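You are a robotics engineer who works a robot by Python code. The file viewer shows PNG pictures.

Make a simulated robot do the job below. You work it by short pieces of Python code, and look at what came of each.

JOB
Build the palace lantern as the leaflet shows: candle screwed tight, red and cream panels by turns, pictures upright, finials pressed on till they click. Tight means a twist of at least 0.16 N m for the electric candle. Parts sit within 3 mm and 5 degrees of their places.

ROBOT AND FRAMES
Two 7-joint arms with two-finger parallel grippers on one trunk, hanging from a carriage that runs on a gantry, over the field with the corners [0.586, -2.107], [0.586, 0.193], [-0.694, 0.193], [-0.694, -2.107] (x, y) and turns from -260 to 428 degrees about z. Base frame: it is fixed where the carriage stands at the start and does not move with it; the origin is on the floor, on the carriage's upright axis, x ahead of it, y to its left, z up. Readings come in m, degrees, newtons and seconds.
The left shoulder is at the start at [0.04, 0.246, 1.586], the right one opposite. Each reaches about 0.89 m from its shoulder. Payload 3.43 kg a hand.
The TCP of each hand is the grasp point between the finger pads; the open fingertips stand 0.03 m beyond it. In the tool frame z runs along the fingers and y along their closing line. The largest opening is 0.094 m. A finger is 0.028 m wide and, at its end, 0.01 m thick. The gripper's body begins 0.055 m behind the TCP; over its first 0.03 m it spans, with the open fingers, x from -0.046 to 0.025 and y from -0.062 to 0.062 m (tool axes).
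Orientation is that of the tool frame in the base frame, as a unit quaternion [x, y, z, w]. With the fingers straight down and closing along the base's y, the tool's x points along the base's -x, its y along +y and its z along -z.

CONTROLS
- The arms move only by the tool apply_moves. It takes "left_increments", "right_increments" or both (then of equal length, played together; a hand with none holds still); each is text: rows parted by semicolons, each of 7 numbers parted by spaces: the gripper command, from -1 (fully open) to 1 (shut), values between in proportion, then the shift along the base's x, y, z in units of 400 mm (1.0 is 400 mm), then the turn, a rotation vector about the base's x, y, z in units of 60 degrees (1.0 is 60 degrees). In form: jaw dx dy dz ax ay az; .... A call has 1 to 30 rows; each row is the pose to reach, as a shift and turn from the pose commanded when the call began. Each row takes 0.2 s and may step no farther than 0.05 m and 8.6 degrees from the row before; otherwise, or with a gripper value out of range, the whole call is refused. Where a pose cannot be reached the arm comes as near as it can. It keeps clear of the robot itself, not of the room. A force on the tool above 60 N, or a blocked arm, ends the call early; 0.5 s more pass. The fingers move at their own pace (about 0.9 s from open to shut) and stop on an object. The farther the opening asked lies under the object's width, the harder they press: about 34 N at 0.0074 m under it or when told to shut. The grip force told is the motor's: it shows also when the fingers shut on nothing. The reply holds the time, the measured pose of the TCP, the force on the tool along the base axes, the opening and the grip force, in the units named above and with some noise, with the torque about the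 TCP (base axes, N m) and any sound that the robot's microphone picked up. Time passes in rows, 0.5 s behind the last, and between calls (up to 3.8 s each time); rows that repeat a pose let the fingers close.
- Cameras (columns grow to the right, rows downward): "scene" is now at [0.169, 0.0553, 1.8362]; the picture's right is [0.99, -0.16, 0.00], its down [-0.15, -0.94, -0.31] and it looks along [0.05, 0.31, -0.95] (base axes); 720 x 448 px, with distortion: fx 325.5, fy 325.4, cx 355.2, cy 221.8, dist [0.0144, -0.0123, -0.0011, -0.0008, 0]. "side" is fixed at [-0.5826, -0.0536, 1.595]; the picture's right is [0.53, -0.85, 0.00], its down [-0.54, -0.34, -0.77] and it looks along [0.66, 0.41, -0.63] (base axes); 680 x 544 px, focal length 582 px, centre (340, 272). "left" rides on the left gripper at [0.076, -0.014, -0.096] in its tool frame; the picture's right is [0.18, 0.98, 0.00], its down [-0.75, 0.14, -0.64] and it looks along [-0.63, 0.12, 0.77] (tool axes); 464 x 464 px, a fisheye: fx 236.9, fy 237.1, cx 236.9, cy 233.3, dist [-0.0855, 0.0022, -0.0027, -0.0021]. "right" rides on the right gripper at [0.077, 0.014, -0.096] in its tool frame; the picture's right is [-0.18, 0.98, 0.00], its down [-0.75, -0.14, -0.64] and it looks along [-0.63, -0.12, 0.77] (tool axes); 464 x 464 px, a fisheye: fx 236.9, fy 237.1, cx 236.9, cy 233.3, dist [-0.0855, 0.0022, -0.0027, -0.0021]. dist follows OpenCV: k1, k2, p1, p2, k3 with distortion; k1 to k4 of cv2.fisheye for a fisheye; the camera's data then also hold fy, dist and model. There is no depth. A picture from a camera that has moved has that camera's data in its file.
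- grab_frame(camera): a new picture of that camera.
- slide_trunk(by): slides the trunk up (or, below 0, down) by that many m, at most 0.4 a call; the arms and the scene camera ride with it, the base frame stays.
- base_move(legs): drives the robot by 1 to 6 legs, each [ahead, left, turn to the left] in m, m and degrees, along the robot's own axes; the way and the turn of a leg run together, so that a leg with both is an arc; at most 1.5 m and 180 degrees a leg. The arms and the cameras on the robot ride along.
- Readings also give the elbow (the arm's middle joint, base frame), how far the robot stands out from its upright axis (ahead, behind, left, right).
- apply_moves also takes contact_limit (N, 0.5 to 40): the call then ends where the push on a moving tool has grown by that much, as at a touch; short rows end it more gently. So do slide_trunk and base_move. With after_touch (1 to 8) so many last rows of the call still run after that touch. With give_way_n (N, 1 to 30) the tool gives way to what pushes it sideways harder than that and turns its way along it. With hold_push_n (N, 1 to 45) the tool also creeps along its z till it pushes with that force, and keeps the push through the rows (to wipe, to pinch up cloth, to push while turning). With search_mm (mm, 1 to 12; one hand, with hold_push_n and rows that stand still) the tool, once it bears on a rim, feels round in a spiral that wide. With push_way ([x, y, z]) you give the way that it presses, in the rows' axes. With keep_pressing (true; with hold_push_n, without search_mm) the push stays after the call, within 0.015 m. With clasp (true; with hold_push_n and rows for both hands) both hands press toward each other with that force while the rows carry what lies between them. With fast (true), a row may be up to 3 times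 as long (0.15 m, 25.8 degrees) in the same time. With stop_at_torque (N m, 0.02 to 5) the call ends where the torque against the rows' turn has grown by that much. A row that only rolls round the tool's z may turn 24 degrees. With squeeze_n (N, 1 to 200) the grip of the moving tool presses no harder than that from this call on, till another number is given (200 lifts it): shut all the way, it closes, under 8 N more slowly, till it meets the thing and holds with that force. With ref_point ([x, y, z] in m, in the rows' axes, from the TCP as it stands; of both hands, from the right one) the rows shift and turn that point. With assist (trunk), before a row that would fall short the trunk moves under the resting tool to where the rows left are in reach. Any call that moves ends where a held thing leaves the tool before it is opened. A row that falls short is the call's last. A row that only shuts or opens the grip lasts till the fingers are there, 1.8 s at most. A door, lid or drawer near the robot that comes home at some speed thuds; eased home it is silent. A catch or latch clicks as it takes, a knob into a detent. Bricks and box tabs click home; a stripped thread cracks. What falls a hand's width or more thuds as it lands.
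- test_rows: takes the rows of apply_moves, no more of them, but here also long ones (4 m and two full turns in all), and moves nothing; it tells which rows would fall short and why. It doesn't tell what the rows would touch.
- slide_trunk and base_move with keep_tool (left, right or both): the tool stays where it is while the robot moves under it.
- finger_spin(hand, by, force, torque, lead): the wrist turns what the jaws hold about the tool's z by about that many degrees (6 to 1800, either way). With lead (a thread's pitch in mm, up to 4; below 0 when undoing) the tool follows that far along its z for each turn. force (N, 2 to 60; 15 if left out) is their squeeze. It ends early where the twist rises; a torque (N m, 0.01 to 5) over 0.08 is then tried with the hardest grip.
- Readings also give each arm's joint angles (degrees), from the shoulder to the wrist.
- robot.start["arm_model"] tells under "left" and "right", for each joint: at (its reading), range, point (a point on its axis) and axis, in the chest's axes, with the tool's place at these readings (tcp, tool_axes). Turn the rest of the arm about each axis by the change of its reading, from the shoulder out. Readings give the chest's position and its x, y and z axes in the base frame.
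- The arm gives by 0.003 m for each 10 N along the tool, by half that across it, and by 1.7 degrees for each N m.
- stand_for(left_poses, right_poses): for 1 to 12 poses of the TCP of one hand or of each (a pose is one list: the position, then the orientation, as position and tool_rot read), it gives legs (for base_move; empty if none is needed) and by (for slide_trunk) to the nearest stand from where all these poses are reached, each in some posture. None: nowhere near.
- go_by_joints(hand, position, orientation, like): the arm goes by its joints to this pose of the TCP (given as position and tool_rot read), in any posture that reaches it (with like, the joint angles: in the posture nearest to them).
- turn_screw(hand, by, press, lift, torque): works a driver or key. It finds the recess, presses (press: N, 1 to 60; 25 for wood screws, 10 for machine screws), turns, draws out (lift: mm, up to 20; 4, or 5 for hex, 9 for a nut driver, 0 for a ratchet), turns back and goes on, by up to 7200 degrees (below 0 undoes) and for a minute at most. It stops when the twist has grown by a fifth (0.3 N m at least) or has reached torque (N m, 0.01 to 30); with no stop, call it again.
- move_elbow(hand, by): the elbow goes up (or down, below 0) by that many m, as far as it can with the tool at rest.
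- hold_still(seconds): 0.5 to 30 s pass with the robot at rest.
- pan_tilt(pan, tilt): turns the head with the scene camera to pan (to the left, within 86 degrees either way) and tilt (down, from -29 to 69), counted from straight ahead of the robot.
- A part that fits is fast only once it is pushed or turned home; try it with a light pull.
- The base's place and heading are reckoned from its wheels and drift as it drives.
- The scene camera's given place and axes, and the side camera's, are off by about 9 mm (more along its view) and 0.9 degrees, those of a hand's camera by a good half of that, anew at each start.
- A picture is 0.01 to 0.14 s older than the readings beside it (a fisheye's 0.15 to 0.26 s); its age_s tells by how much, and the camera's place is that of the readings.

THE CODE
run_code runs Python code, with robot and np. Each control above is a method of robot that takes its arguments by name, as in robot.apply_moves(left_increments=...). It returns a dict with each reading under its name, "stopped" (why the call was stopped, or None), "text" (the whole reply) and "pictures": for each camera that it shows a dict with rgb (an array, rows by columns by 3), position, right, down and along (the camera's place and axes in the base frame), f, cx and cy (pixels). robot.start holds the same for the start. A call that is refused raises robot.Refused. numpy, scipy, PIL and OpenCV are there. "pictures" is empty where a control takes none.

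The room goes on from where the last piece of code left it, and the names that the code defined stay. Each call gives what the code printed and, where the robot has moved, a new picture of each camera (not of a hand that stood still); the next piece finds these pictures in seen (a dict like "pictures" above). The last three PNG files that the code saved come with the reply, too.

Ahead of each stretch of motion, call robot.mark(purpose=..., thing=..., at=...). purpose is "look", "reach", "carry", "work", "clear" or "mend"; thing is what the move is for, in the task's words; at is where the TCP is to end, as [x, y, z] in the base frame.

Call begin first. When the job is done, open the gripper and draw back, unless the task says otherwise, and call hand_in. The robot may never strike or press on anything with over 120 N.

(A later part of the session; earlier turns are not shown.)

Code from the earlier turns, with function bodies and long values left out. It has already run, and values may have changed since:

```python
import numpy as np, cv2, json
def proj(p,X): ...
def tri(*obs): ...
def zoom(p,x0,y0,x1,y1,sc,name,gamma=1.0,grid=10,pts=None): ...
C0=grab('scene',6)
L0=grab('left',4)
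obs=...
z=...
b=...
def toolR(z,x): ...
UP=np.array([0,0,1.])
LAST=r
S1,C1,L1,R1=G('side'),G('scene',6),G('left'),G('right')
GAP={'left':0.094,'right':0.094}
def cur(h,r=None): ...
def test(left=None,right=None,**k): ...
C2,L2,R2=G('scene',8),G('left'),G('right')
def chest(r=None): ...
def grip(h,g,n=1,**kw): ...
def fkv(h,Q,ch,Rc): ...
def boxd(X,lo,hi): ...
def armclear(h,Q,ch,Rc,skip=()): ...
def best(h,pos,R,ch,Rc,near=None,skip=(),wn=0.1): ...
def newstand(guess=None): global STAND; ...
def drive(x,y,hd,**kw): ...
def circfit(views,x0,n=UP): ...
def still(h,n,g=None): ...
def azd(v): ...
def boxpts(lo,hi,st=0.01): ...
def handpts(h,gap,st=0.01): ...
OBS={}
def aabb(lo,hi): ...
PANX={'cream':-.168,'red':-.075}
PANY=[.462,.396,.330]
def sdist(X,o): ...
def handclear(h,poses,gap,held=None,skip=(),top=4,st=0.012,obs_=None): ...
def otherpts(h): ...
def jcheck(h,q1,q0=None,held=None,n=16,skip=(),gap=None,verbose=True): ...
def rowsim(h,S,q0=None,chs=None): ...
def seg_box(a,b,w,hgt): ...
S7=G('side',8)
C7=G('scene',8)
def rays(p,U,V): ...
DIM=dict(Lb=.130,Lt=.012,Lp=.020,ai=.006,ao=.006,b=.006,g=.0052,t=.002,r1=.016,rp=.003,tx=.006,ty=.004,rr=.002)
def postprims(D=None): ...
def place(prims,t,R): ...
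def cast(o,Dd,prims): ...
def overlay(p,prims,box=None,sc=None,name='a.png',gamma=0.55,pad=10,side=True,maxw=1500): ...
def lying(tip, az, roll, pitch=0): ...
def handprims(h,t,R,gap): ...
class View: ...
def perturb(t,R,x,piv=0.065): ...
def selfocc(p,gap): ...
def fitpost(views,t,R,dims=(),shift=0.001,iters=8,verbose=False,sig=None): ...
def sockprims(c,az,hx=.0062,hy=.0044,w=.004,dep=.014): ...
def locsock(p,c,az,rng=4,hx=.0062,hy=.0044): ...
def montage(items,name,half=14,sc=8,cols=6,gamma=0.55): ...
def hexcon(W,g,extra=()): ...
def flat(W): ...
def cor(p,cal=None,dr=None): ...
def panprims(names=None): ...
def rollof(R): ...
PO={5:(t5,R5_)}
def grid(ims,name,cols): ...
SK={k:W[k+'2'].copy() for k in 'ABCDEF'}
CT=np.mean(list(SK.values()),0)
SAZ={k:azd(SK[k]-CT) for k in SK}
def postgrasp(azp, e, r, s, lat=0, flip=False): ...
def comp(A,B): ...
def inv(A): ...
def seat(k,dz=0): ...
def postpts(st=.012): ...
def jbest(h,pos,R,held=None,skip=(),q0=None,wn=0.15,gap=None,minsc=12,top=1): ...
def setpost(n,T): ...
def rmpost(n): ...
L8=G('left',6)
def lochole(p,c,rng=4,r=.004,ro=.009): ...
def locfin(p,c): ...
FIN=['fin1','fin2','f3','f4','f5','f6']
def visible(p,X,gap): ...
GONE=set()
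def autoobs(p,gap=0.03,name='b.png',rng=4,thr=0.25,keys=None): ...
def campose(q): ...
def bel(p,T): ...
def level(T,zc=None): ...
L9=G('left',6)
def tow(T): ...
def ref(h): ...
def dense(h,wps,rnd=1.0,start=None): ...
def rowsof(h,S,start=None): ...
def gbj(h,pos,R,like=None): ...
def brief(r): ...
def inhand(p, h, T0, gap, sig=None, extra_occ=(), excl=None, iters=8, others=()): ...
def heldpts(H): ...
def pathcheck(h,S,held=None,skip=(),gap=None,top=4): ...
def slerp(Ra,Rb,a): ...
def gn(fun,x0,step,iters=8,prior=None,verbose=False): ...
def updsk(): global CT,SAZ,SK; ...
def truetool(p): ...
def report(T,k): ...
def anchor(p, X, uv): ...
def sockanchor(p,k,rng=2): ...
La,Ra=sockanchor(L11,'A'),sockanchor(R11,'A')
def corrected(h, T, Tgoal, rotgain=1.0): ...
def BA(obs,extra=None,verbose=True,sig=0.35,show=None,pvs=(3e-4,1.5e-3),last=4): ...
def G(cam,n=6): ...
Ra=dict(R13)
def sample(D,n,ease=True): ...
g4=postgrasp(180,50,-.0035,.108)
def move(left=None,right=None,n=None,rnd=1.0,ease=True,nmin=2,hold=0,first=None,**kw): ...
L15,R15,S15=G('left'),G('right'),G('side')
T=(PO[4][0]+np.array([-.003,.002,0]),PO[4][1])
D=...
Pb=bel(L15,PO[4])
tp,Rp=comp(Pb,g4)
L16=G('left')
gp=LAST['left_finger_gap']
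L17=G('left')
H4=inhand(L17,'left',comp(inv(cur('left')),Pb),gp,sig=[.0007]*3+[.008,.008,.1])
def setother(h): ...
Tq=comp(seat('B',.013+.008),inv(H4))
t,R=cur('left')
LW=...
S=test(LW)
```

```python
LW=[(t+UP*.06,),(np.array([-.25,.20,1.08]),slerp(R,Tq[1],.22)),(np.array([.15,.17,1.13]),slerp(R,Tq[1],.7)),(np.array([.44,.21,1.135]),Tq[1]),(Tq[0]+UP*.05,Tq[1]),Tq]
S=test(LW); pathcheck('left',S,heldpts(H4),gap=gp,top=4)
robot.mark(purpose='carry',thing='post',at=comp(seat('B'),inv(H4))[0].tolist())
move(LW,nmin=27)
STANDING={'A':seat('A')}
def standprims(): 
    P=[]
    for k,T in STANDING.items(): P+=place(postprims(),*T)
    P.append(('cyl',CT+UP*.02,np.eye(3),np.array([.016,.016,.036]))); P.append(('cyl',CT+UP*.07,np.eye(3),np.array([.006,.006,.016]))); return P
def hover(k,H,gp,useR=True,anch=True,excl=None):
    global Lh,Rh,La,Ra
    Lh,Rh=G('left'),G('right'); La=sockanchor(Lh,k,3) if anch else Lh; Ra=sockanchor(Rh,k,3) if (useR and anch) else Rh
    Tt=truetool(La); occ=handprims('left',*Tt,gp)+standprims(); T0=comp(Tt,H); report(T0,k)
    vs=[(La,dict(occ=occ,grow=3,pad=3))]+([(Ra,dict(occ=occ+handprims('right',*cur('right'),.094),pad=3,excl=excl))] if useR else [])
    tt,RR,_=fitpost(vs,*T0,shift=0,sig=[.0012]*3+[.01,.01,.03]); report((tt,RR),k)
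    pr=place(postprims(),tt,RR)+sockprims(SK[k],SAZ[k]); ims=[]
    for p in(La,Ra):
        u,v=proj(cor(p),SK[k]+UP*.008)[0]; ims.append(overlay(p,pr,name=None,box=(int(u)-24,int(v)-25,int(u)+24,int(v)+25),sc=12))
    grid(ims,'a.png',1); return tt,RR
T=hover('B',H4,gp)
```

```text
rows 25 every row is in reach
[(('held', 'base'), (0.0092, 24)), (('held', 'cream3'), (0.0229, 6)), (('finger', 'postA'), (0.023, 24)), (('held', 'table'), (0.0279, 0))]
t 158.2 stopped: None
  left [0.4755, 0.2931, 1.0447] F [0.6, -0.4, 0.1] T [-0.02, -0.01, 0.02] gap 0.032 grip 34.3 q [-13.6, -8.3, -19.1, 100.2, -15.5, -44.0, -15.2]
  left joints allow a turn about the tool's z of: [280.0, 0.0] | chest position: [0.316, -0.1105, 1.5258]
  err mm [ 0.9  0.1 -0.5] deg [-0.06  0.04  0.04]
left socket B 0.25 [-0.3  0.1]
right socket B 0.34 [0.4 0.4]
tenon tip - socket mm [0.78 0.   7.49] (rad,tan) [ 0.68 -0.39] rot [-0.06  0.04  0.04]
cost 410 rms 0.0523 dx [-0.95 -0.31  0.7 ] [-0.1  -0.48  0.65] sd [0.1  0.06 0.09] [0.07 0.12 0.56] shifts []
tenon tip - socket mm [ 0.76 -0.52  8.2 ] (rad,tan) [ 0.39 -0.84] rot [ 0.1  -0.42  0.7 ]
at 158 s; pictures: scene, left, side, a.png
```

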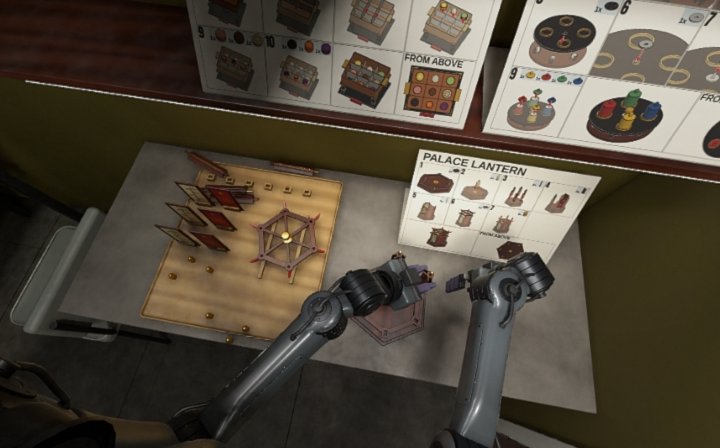

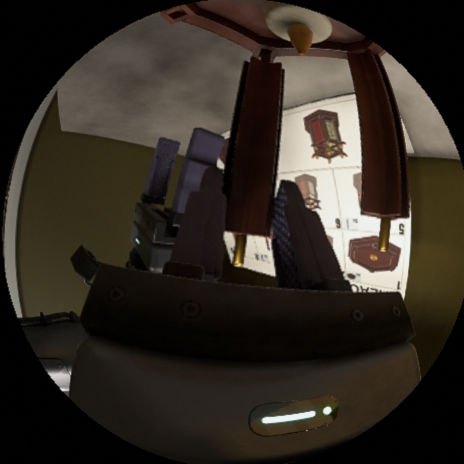

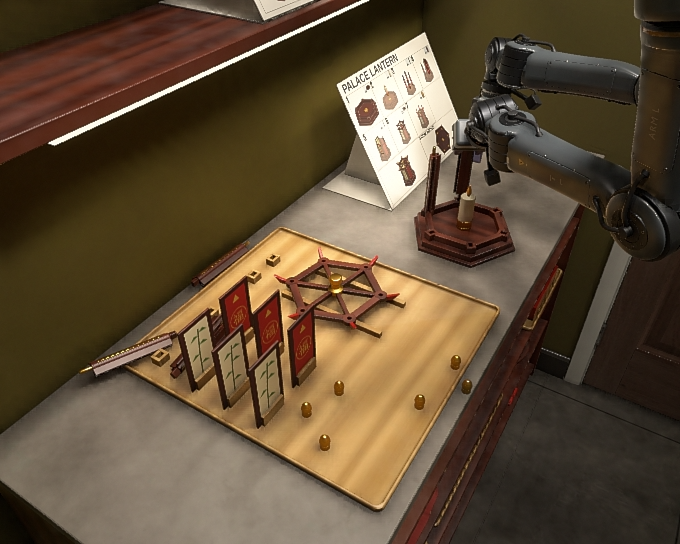

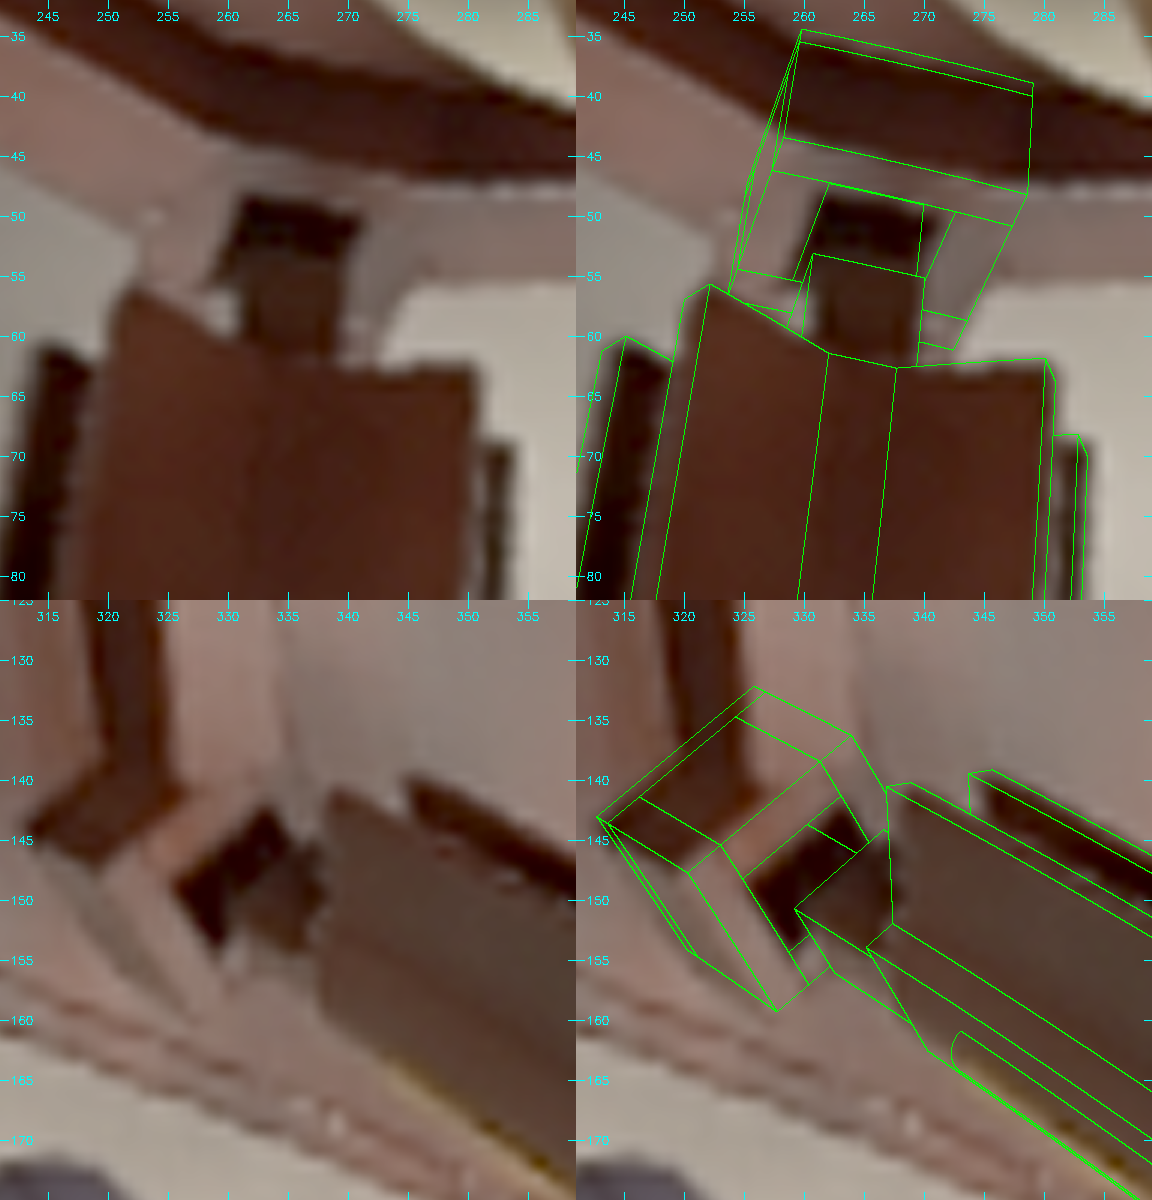

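```python
def insert(k,T,lim=7,extra=.003,rg=0.5):
    z0=cur('left')[0][2]; h=(T[0]-T[1][:,2]*DIM['Lt']-SK[k])[2]
    A=corrected('left',T,seat(k,.013+min(h,.003)),rg); B=corrected('left',T,seat(k,-extra),rg)
    move([A,B],n=8,ease=False,rnd=0,contact_limit=lim); d=(z0-cur('left')[0][2]); print('went %.1f; tenon in by %.1f mm'%(d*1000,(d-h)*1000))
insert('B',T)
def showseat(k):
    global Lh,Rh
    Lh,Rh=G('left'),G('right'); pr=place(postprims(),*seat(k)); ims=[]
    for p in(Lh,Rh):
        u,v=proj(cor(p),SK[k]+UP*.012)[0]; ims.append(overlay(p,pr,name=None,box=(int(u)-30,int(v)-28,int(u)+30,int(v)+33),sc=9))
    grid(ims,'a.png',1)
showseat('B')
```

```text
t 160.5 stopped: stopped in row 8 (left hand): the force on the tool changed by as much as was asked; the commanded pose now lies on the row's line, as far along as the tool got
  left [0.4746, 0.2946, 1.0256] F [0.5, 0.0, -0.2] T [0.01, -0.14, -0.06] gap 0.032 grip 34.0 q [-12.8, -7.8, -18.3, 96.7, -16.7, -41.0, -15.1]
  left joints allow a turn about the tool's z of: [270.0, 0.0] | chest position: [0.3161, -0.1104, 1.5257]
  err mm [0.1 0.8 4.7] deg [-0.07 -0.37 -0.46]
went 19.1; tenon in by 10.9 mm
at 161 s; pictures: scene, left, side, a.png
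```

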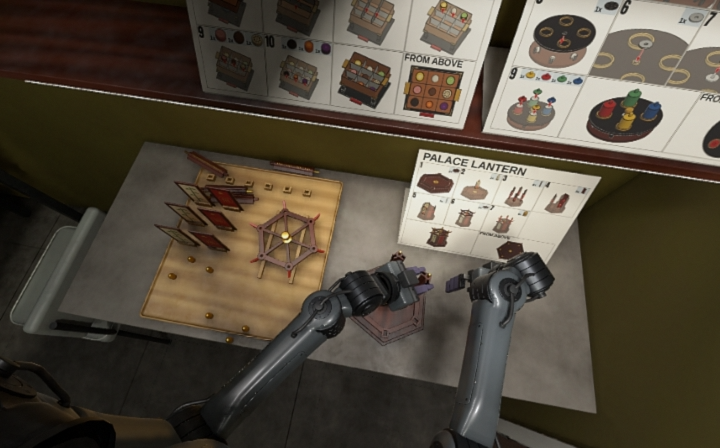

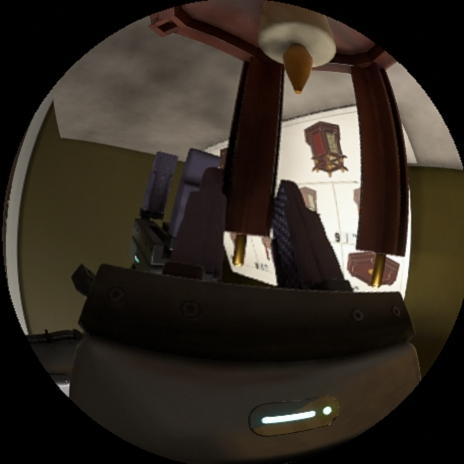

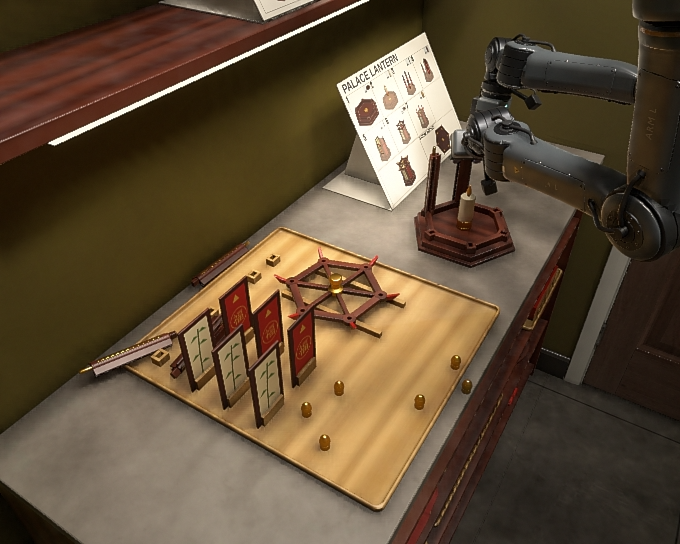

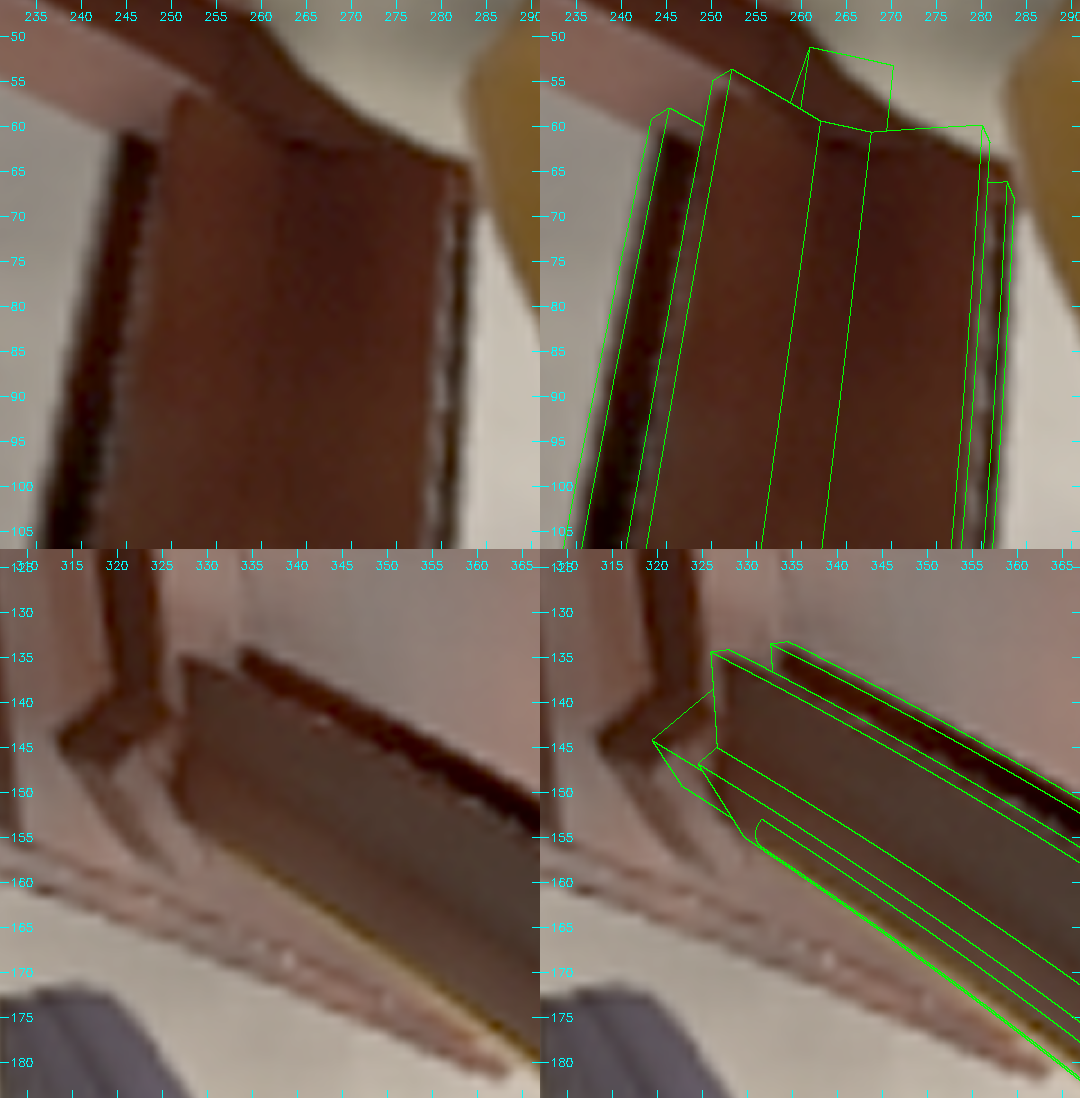

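```python
Sh=G('side'); pr=place(postprims(),*seat('A'))+place(postprims(),*seat('B'))
overlay(Lh,pr,name='a.png',box=(335,45,425,100),sc=10,gamma=.45); overlay(Lh,pr,name='b.png',box=(215,220,420,300),sc=6.5,gamma=.5); overlay(Sh,pr,name='c.png',box=(415,138,485,222),sc=10,gamma=.5);
```

```text
at 161 s; pictures: a.png, b.png, c.png
```

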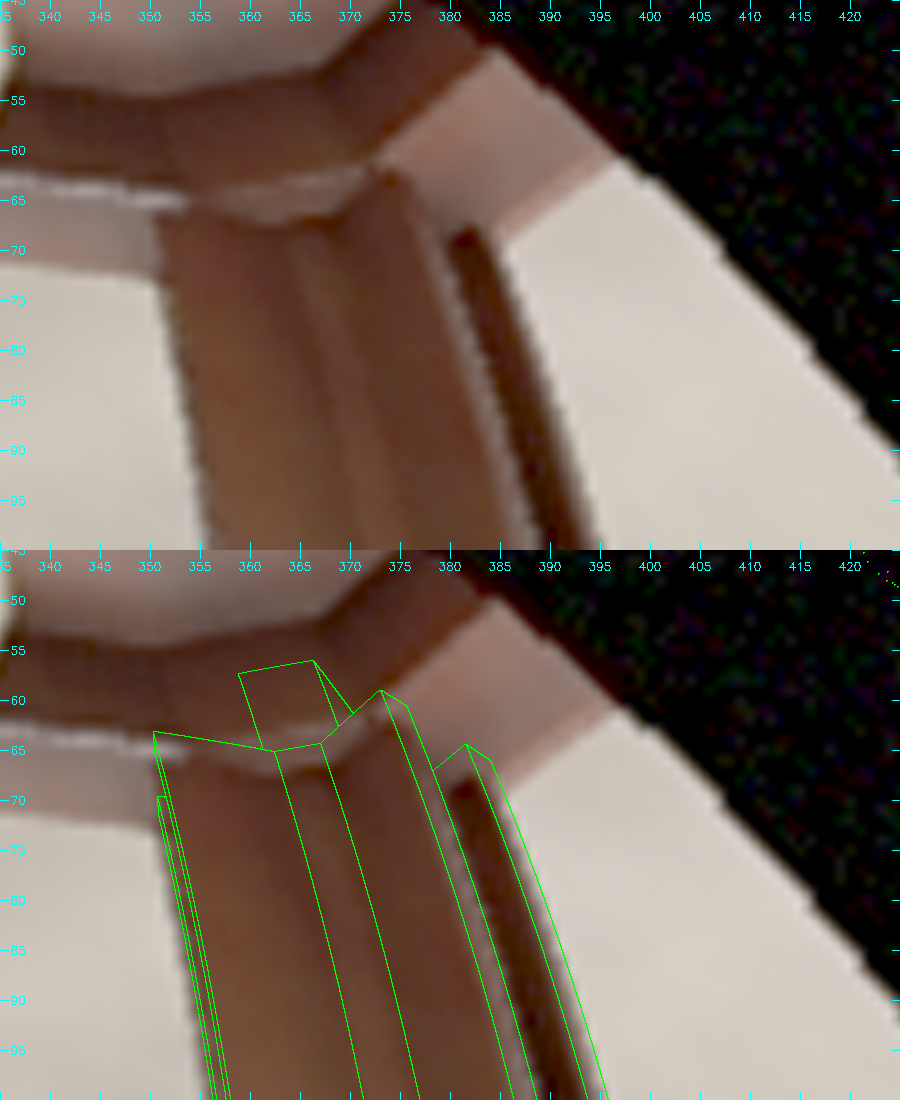

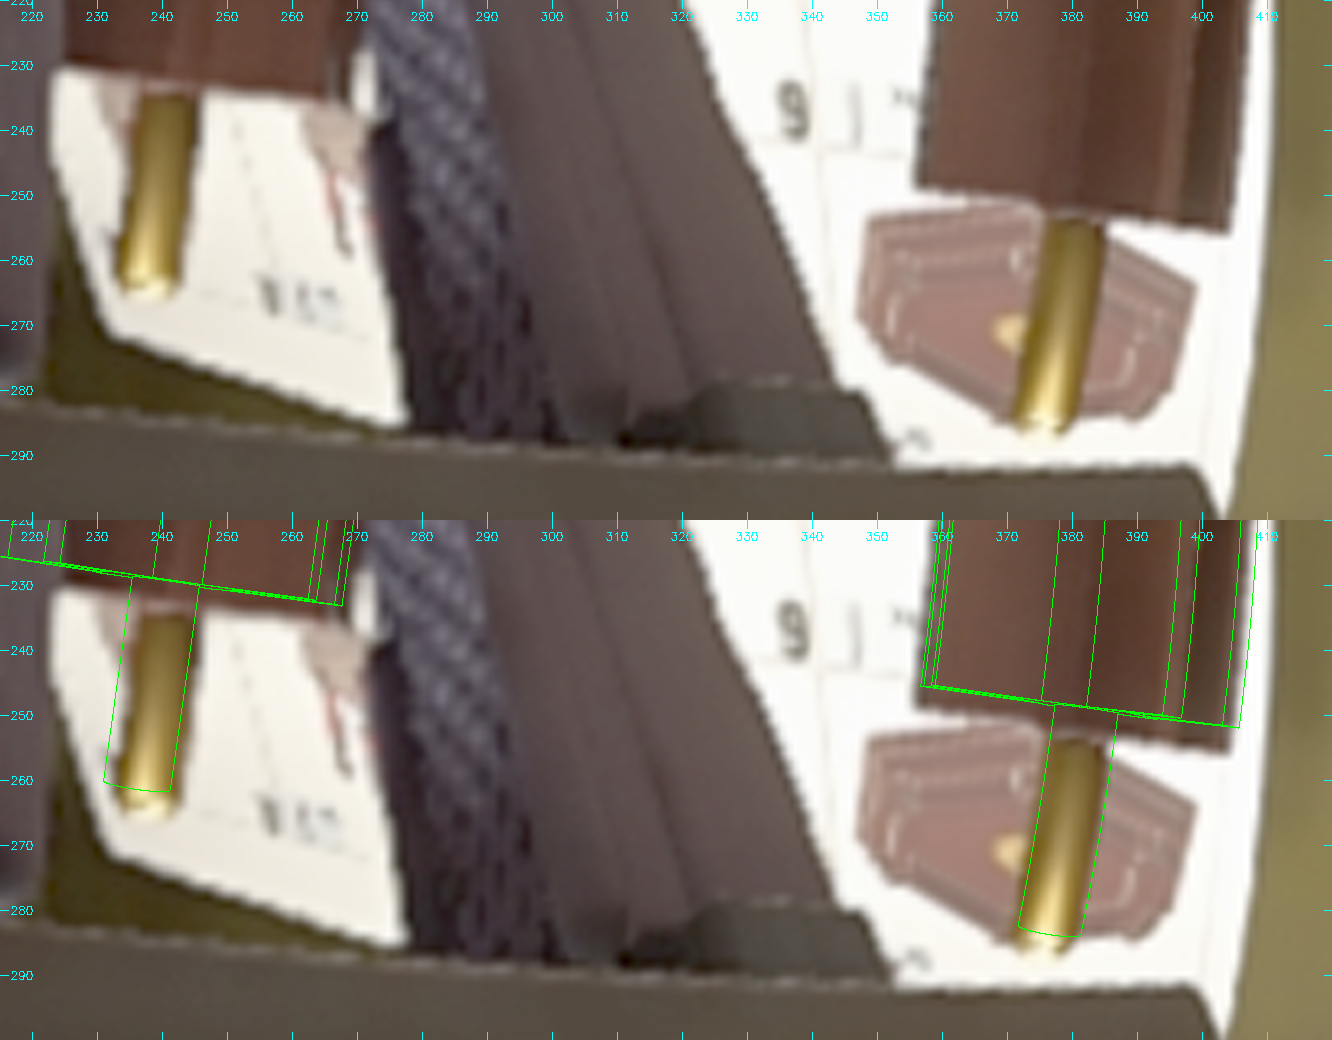

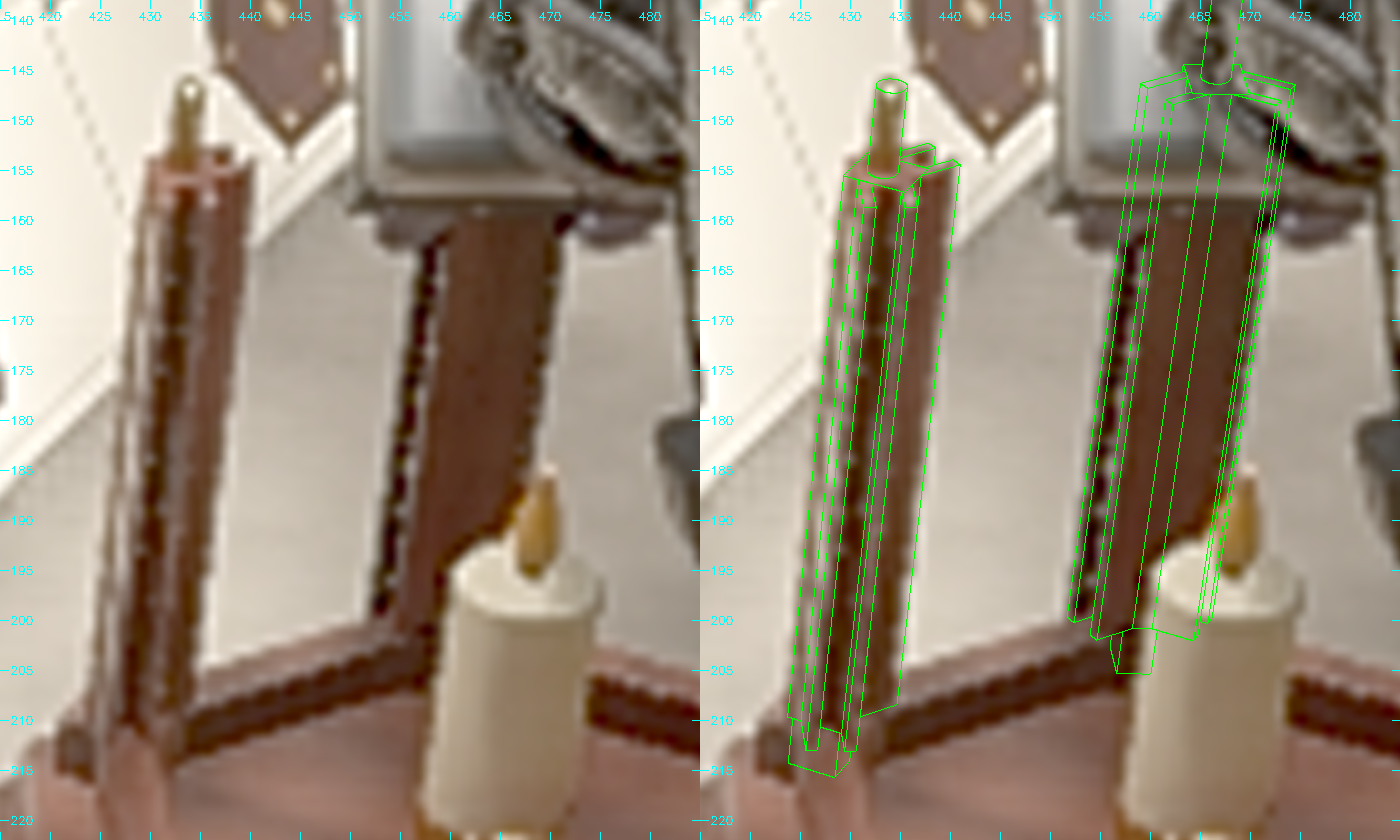

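```python
STANDING['B']=seat('B'); setpost('B',seat('B')); GONE.add('B2')
def fit2(views,Ts,occ=(),iters=8,sig=None,level_=True):
    pr=sum([place(postprims(),*T) for T in Ts],[]); Vs=[View(p,pr,**k) for p,k in views]; P0=postprims(); n=len(Ts)
    def fun(x):
        P=sum([place(P0,*perturb(*T,x[6*i:6*i+6])) for i,T in enumerate(Ts)],[]); return np.concatenate([v.res(P) for v in Vs])
    st=np.tile([.0004]*3+[.006,.006,.035],n); ps=np.tile(sig or [.002]*3+[.015,.015,.02],n)
    x,sd,c,rms=gn(fun,np.zeros(len(st)),st,iters,(np.zeros(len(st)),ps)); print(c,rms,(x.reshape(n,6)[:,:3]*1000).round(1),np.degrees(x.reshape(n,6)[:,3:]).round(1))
    return [perturb(*T,x[6*i:6*i+6]) for i,T in enumerate(Ts)]
def envprims(): return panprims()+[('box',)+OBS['hold%d'%i] for i in range(6)]+[('box',)+aabb([x-.025,y-.007,.86],[x+.025,y+.007,.883]) for x in PANX.values() for y in PANY]
PO[6]=level(lying([-0.168,0.479,0.871],8.5,141),.871); PO[3]=level(lying([-0.036,0.526,0.871],188,141),.871)
ims=[]
for p,bx in((L8,(60,225,110,275)),(L9,(25,255,75,305)),(R2,(400,205,460,265)),(R1,(378,190,428,240))):
    ims.append(overlay(p,place(postprims(),*PO[6])+place(postprims(),*PO[3]),name=None,box=bx,sc=400/(bx[2]-bx[0])))
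grid(ims,'a.png',2)
for e in(90,105,120):
    g6=postgrasp(-120,e,.006,.017); tp,Rp=comp(PO[6],g6); print(e,tp,best('left',tp,Rp,*chest(),None,('lantern',))); print('   ',handclear('left',[(tp,Rp)],.018,top=7,st=.006))
```

```text
90 [-0.0394  0.5113  0.9046] (None, -99, None)
    [(('tip', 'post6'), (-0.0027, 0)), (('tip', 'post3'), (-0.0003, 0)), (('tip', 'pin3'), (0.0006, 0)), (('body', 'red1'), (0.0017, 0)), (('finger', 'post3'), (0.0058, 0)), (('tip', 'pin6'), (0.0069, 0)), (('tip', 'tray'), (0.0078, 0))]
105 [-0.0318  0.5133  0.907 ] (None, -99, None)
    [(('tip', 'post6'), (-0.0029, 0)), (('tip', 'post3'), (0.0002, 0)), (('tip', 'pin3'), (0.0013, 0)), (('tip', 'pin6'), (0.0069, 0)), (('tip', 'tray'), (0.0078, 0)), (('body', 'red1'), (0.0097, 0)), (('tip', 'table'), (0.0118, 0))]
120 [-0.0247  0.5145  0.9074] (None, -99, None)
    [(('tip', 'post6'), (-0.003, 0)), (('tip', 'post3'), (0.0015, 0)), (('tip', 'pin3'), (0.0019, 0)), (('tip', 'pin6'), (0.0069, 0)), (('tip', 'tray'), (0.0078, 0)), (('tip', 'table'), (0.0118, 0)), (('finger', 'post6'), (0.013, 0))]
at 161 s; pictures: a.png
```

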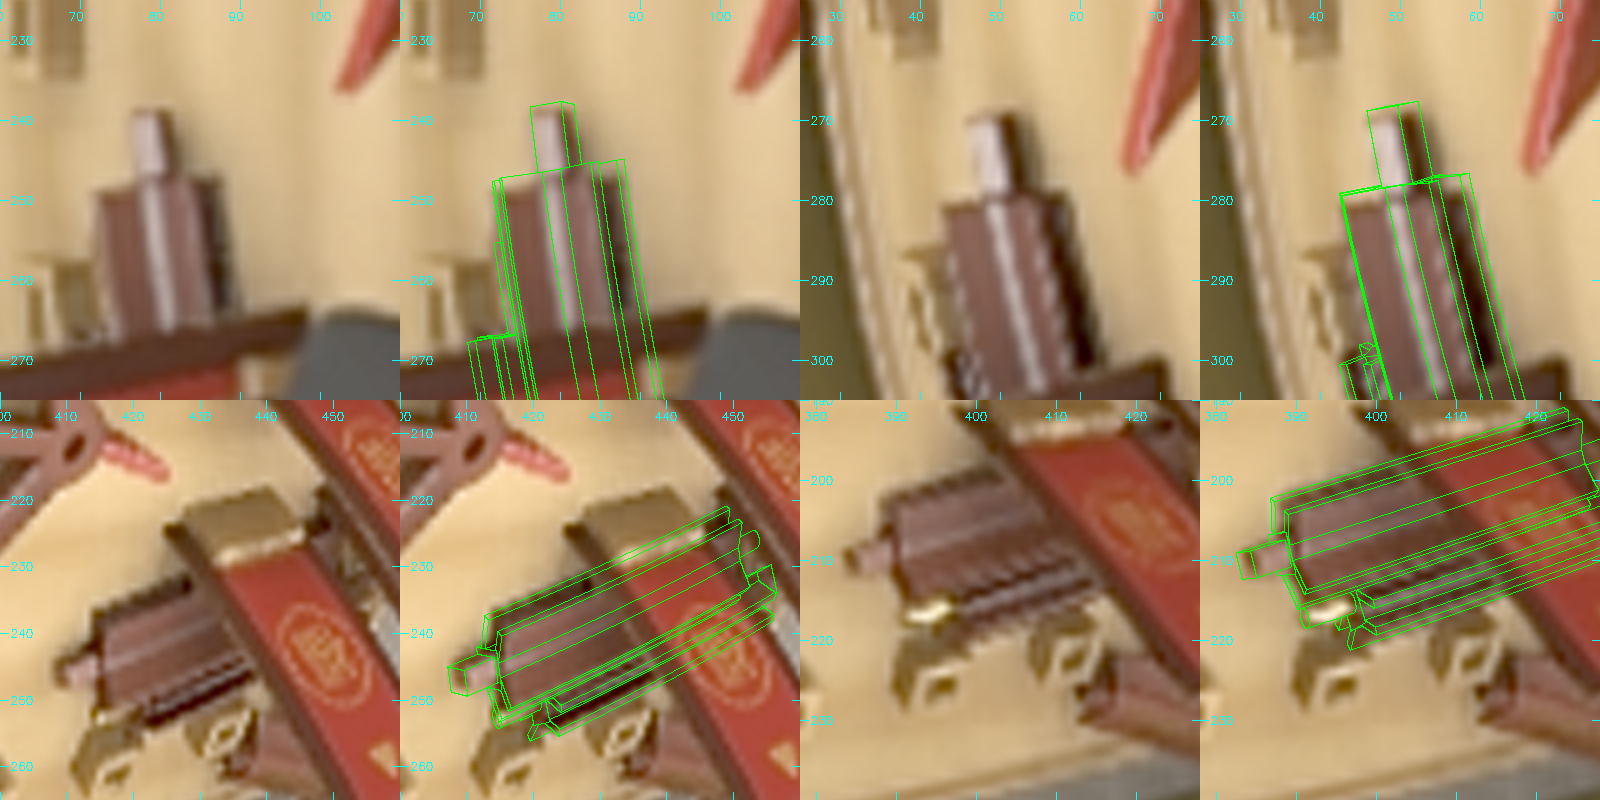

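```python
DW=1/30.
PO[6]=(PO[6][0]+PO[6][1][:,2]*.002,PO[6][1]); PO[3]=(PO[3][0]-PO[3][1][:,2]*.001,PO[3][1])
oc=envprims()
Ts=fit2([(C7,dict(occ=oc,grow=1,pad=2)),(S7,dict(occ=oc,grow=1,pad=2)),(R2,dict(occ=oc,grow=1,pad=2)),(R1,dict(occ=oc,grow=1,pad=2)),(L9,dict(occ=oc+selfocc(L9,.03),grow=1,pad=2)),(C0,dict(occ=oc,grow=1,pad=2,keep=lambda U,V:(U>256)&(V<186)))],[PO[6],PO[3]],iters=6)
PO[6],PO[3]=[level(T) for T in Ts]
for n in(6,3): print(n,PO[n][0],PO[n][0]+PO[n][1][:,2]*.149,rollof(PO[n][1]))
a=tri((cor(S7),79,372),(cor(C7),184.3,150.3)); b=tri((cor(S7),175,333.5),(cor(C7),228,175)); print(a,b)
z=(a[0]-b[0]); print(np.linalg.norm(z)); z/=np.linalg.norm(z); T=((a[0]+b[0])/2-z*.068,toolR(z,UP))
t,R,_=fitpost([(S7,dict(occ=oc,pad=2)),(C7,dict(occ=oc,pad=2)),(C1,dict(occ=oc,pad=2)),(L15,dict(occ=oc,pad=2))],*T,shift=0,sig=[.003]*3+[.03,.03,.1]); PO[2]=(t,R); print(2,t,t+R[:,2]*.149,rollof(R))
t,R,_=fitpost([(S7,dict(pad=2)),(C7,dict(pad=2)),(C0,dict(pad=2)),(L0,dict(pad=2))],*PO[1],shift=0,sig=[.003]*3+[.03,.03,.1]); PO[1]=(t,R); print(1,t,t+R[:,2]*.149,rollof(R))
grid([overlay(p,place(postprims(),*PO[2]),name=None,maxw=700,pad=6) for p in(S7,L15)],'a.png',2)
grid([overlay(p,place(postprims(),*PO[1]),name=None,maxw=700,pad=6) for p in(S7,C7)],'b.png',2)
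zoom(L15,200,0,400,70,7,'c.png',.5);
```

```text
code41:37: RuntimeWarning: Mean of empty slice.
  P=np.stack([U.ravel()[ui],V.ravel()[ui]],1); P=P-P.mean(0); e=np.linalg.svd(P,full_matrices=False)[2]; a=P@e[0]; a/=np.abs(a).max(); s.a=a
numpy/_core/_methods.py:136: RuntimeWarning: invalid value encountered in divide
  ret = um.true_divide(
Traceback (most recent call last):
  File "code72", line 5, in <module>
    Ts=fit2([(C7,dict(occ=oc,grow=1,pad=2)),(S7,dict(occ=oc,grow=1,pad=2)),(R2,dict(occ=oc,grow=1,pad=2)),(R1,dict(occ=oc,grow=1,pad=2)),(L9,dict(occ=oc+selfocc(L9,.03),grow=1,pad=2)),(C0,dict(occ=oc,grow=1,pad=2,keep=lambda U,V:(U>256)&(V<186)))],[PO[6],PO[3]],iters=6)
  File "code71", line 4, in fit2
    pr=sum([place(postprims(),*T) for T in Ts],[]); Vs=[View(p,pr,**k) for p,k in views]; P0=postprims(); n=len(Ts)
                                                        ~~~~^^^^^^^^^^
  File "code41", line 37, in __init__
    P=np.stack([U.ravel()[ui],V.ravel()[ui]],1); P=P-P.mean(0); e=np.linalg.svd(P,full_matrices=False)[2]; a=P@e[0]; a/=np.abs(a).max(); s.a=a
                                                                                                               ~^^^
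IndexError: index 0 is out of bounds for axis 0 with size 0
at 161 s; pictures: none, as the robot has not moved
```

```python
Ts=fit2([(C7,dict(occ=oc,grow=1,pad=2)),(S7,dict(occ=oc,grow=1,pad=2)),(R1,dict(occ=oc,grow=1,pad=2)),(L9,dict(occ=oc+selfocc(L9,.03),grow=1,pad=2)),(C0,dict(occ=oc,grow=1,pad=2,keep=lambda U,V:(U>256)&(V<186)))],[PO[6],PO[3]],iters=6)
PO[6],PO[3]=[level(T) for T in Ts]
for n in(6,3): print(n,PO[n][0],PO[n][0]+PO[n][1][:,2]*.149,rollof(PO[n][1]))
a=tri((cor(S7),79,372),(cor(C7),184.3,150.3)); b=tri((cor(S7),175,333.5),(cor(C7),228,175)); print(a,b)
z=(a[0]-b[0]); print(np.linalg.norm(z)); z/=np.linalg.norm(z); T=((a[0]+b[0])/2-z*.068,toolR(z,UP))
t,R,_=fitpost([(S7,dict(occ=oc,pad=2)),(C7,dict(occ=oc,pad=2)),(C1,dict(occ=oc,pad=2))],*T,shift=0,sig=[.003]*3+[.03,.03,.1]); PO[2]=(t,R); print(2,t,t+R[:,2]*.149,rollof(R))
t,R,_=fitpost([(S7,dict(pad=2)),(C7,dict(pad=2)),(C0,dict(pad=2)),(L0,dict(pad=2))],*PO[1],shift=0,sig=[.003]*3+[.03,.03,.1]); PO[1]=(t,R); print(1,t,t+R[:,2]*.149,rollof(R))
grid([overlay(p,place(postprims(),*PO[2]),name=None,maxw=700,pad=6) for p in(S7,C7)],'a.png',2)
grid([overlay(p,place(postprims(),*PO[1]),name=None,maxw=700,pad=6) for p in(S7,C7)],'b.png',2)
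overlay(L15,place(postprims(),*PO[2]),name='c.png',box=(200,0,400,70),sc=7);
```

```text
Traceback (most recent call last):
  File "code73", line 2, in <module>
    Ts=fit2([(C7,dict(occ=oc,grow=1,pad=2)),(S7,dict(occ=oc,grow=1,pad=2)),(R1,dict(occ=oc,grow=1,pad=2)),(L9,dict(occ=oc+selfocc(L9,.03),grow=1,pad=2)),(C0,dict(occ=oc,grow=1,pad=2,keep=lambda U,V:(U>256)&(V<186)))],[PO[6],PO[3]],iters=6)
  File "code71", line 4, in fit2
    pr=sum([place(postprims(),*T) for T in Ts],[]); Vs=[View(p,pr,**k) for p,k in views]; P0=postprims(); n=len(Ts)
                                                        ~~~~^^^^^^^^^^
  File "code41", line 37, in __init__
    P=np.stack([U.ravel()[ui],V.ravel()[ui]],1); P=P-P.mean(0); e=np.linalg.svd(P,full_matrices=False)[2]; a=P@e[0]; a/=np.abs(a).max(); s.a=a
                                                                                                               ~^^^
IndexError: index 0 is out of bounds for axis 0 with size 0
at 161 s; pictures: none, as the robot has not moved
```

```python
def usable(views,pr):
    out=[]
    for p,k in views:
        try: v=View(p,pr,**k); out.append((p,k)); print(p['cam'],v.use.sum())
        except Exception as e: print('skip',p['cam'],p.get('n'))
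    return out
vs=usable([(C7,dict(occ=oc,grow=1,pad=2)),(S7,dict(occ=oc,grow=1,pad=2)),(R1,dict(occ=oc,grow=1,pad=2)),(R2,dict(occ=oc,grow=1,pad=2)),(L9,dict(occ=oc,grow=1,pad=2)),(C0,dict(occ=oc,grow=1,pad=2,keep=lambda U,V:(U>256)&(V<186)))],place(postprims(),*PO[6])+place(postprims(),*PO[3]))
print([ (o[0],o[1].round(3),o[3].round(3)) for o in oc][:8])
```

```text
scene 473
side 428
right 461
right 476
left 484
scene 126
[('box', array([-0.168,  0.462,  0.926]), array([0.034, 0.003, 0.066])), ('box', array([-0.168,  0.396,  0.926]), array([0.034, 0.003, 0.066])), ('box', array([-0.168,  0.33 ,  0.926]), array([0.034, 0.003, 0.066])), ('box', array([-0.075,  0.462,  0.926]), array([0.034, 0.003, 0.066])), ('box', array([-0.075,  0.396,  0.926]), array([0.034, 0.003, 0.066])), ('box', array([-0.075,  0.33 ,  0.926]), array([0.034, 0.003, 0.066])), ('box', array([0.133, 0.548, 0.869]), array([0.013, 0.01 , 0.01 ])), ('box', array([0.072, 0.548, 0.869]), array([0.012, 0.01 , 0.01 ]))]
at 161 s; pictures: none, as the robot has not moved
```

```python
Ts=fit2(vs,[PO[6],PO[3]],iters=6)
PO[6],PO[3]=[level(T) for T in Ts]
for n in(6,3): print(n,PO[n][0],PO[n][0]+PO[n][1][:,2]*.149,rollof(PO[n][1]))
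a=tri((cor(S7),79,372),(cor(C7),184.3,150.3)); b=tri((cor(S7),175,333.5),(cor(C7),228,175)); print(a,b)
z=(a[0]-b[0]); print(np.linalg.norm(z)); z/=np.linalg.norm(z); T=((a[0]+b[0])/2-z*.068,toolR(z,UP))
t,R,_=fitpost([(S7,dict(occ=oc,pad=2)),(C7,dict(occ=oc,pad=2)),(C1,dict(occ=oc,pad=2))],*T,shift=0,sig=[.003]*3+[.03,.03,.1]); PO[2]=(t,R); print(2,t,t+R[:,2]*.149,rollof(R))
t,R,_=fitpost([(S7,dict(pad=2)),(C7,dict(pad=2)),(C0,dict(pad=2)),(L0,dict(pad=2))],*PO[1],shift=0,sig=[.003]*3+[.03,.03,.1]); PO[1]=(t,R); print(1,t,t+R[:,2]*.149,rollof(R))
grid([overlay(p,place(postprims(),*PO[2]),name=None,maxw=700,pad=6) for p in(S7,C7)],'a.png',2)
grid([overlay(p,place(postprims(),*PO[1]),name=None,maxw=700,pad=6) for p in(S7,C7)],'b.png',2)
overlay(L15,place(postprims(),*PO[2]),name='c.png',box=(200,0,400,70),sc=7);
```

```text
144.10535521396673 0.04454698353792247 [[-0.5 -0.9  0. ]
 [-0.1  0.6  2.1]] [[ 0.8  0.1  1.3]
 [-0.1  0.2  0.4]]
6 [-0.0226  0.5003  0.872 ] [-0.1702  0.4801  0.872 ] 142.261230441461
3 [-0.1826  0.5061  0.8707] [-0.035   0.5266  0.8707] 141.3943320877626
(array([-0.2791,  0.6179,  0.8939]), [0.0005, 0.0005]) (array([-0.1253,  0.5662,  0.8736]), [0.0004, 0.0004])
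0.16345208360895908
cost 262 rms 0.0695 dx [ 0.43 -2.19  0.23] [ 0.14 -0.4  -1.06] sd [0.32 0.34 0.28] [0.33 0.33 0.4 ] shifts []
2 [-0.139   0.5687  0.8762] [-0.2794  0.6155  0.8937] -1.0815325577650359
cost 150 rms 0.0448 dx [-0.69 -0.   -0.24] [-0.41  1.09 -9.49] sd [0.42 0.39 0.46] [0.33 0.32 1.08] shifts []
1 [0.0044 0.6331 0.869 ] [0.1532 0.6271 0.872 ] -9.482854295827416
at 161 s; pictures: a.png, b.png, c.png
```

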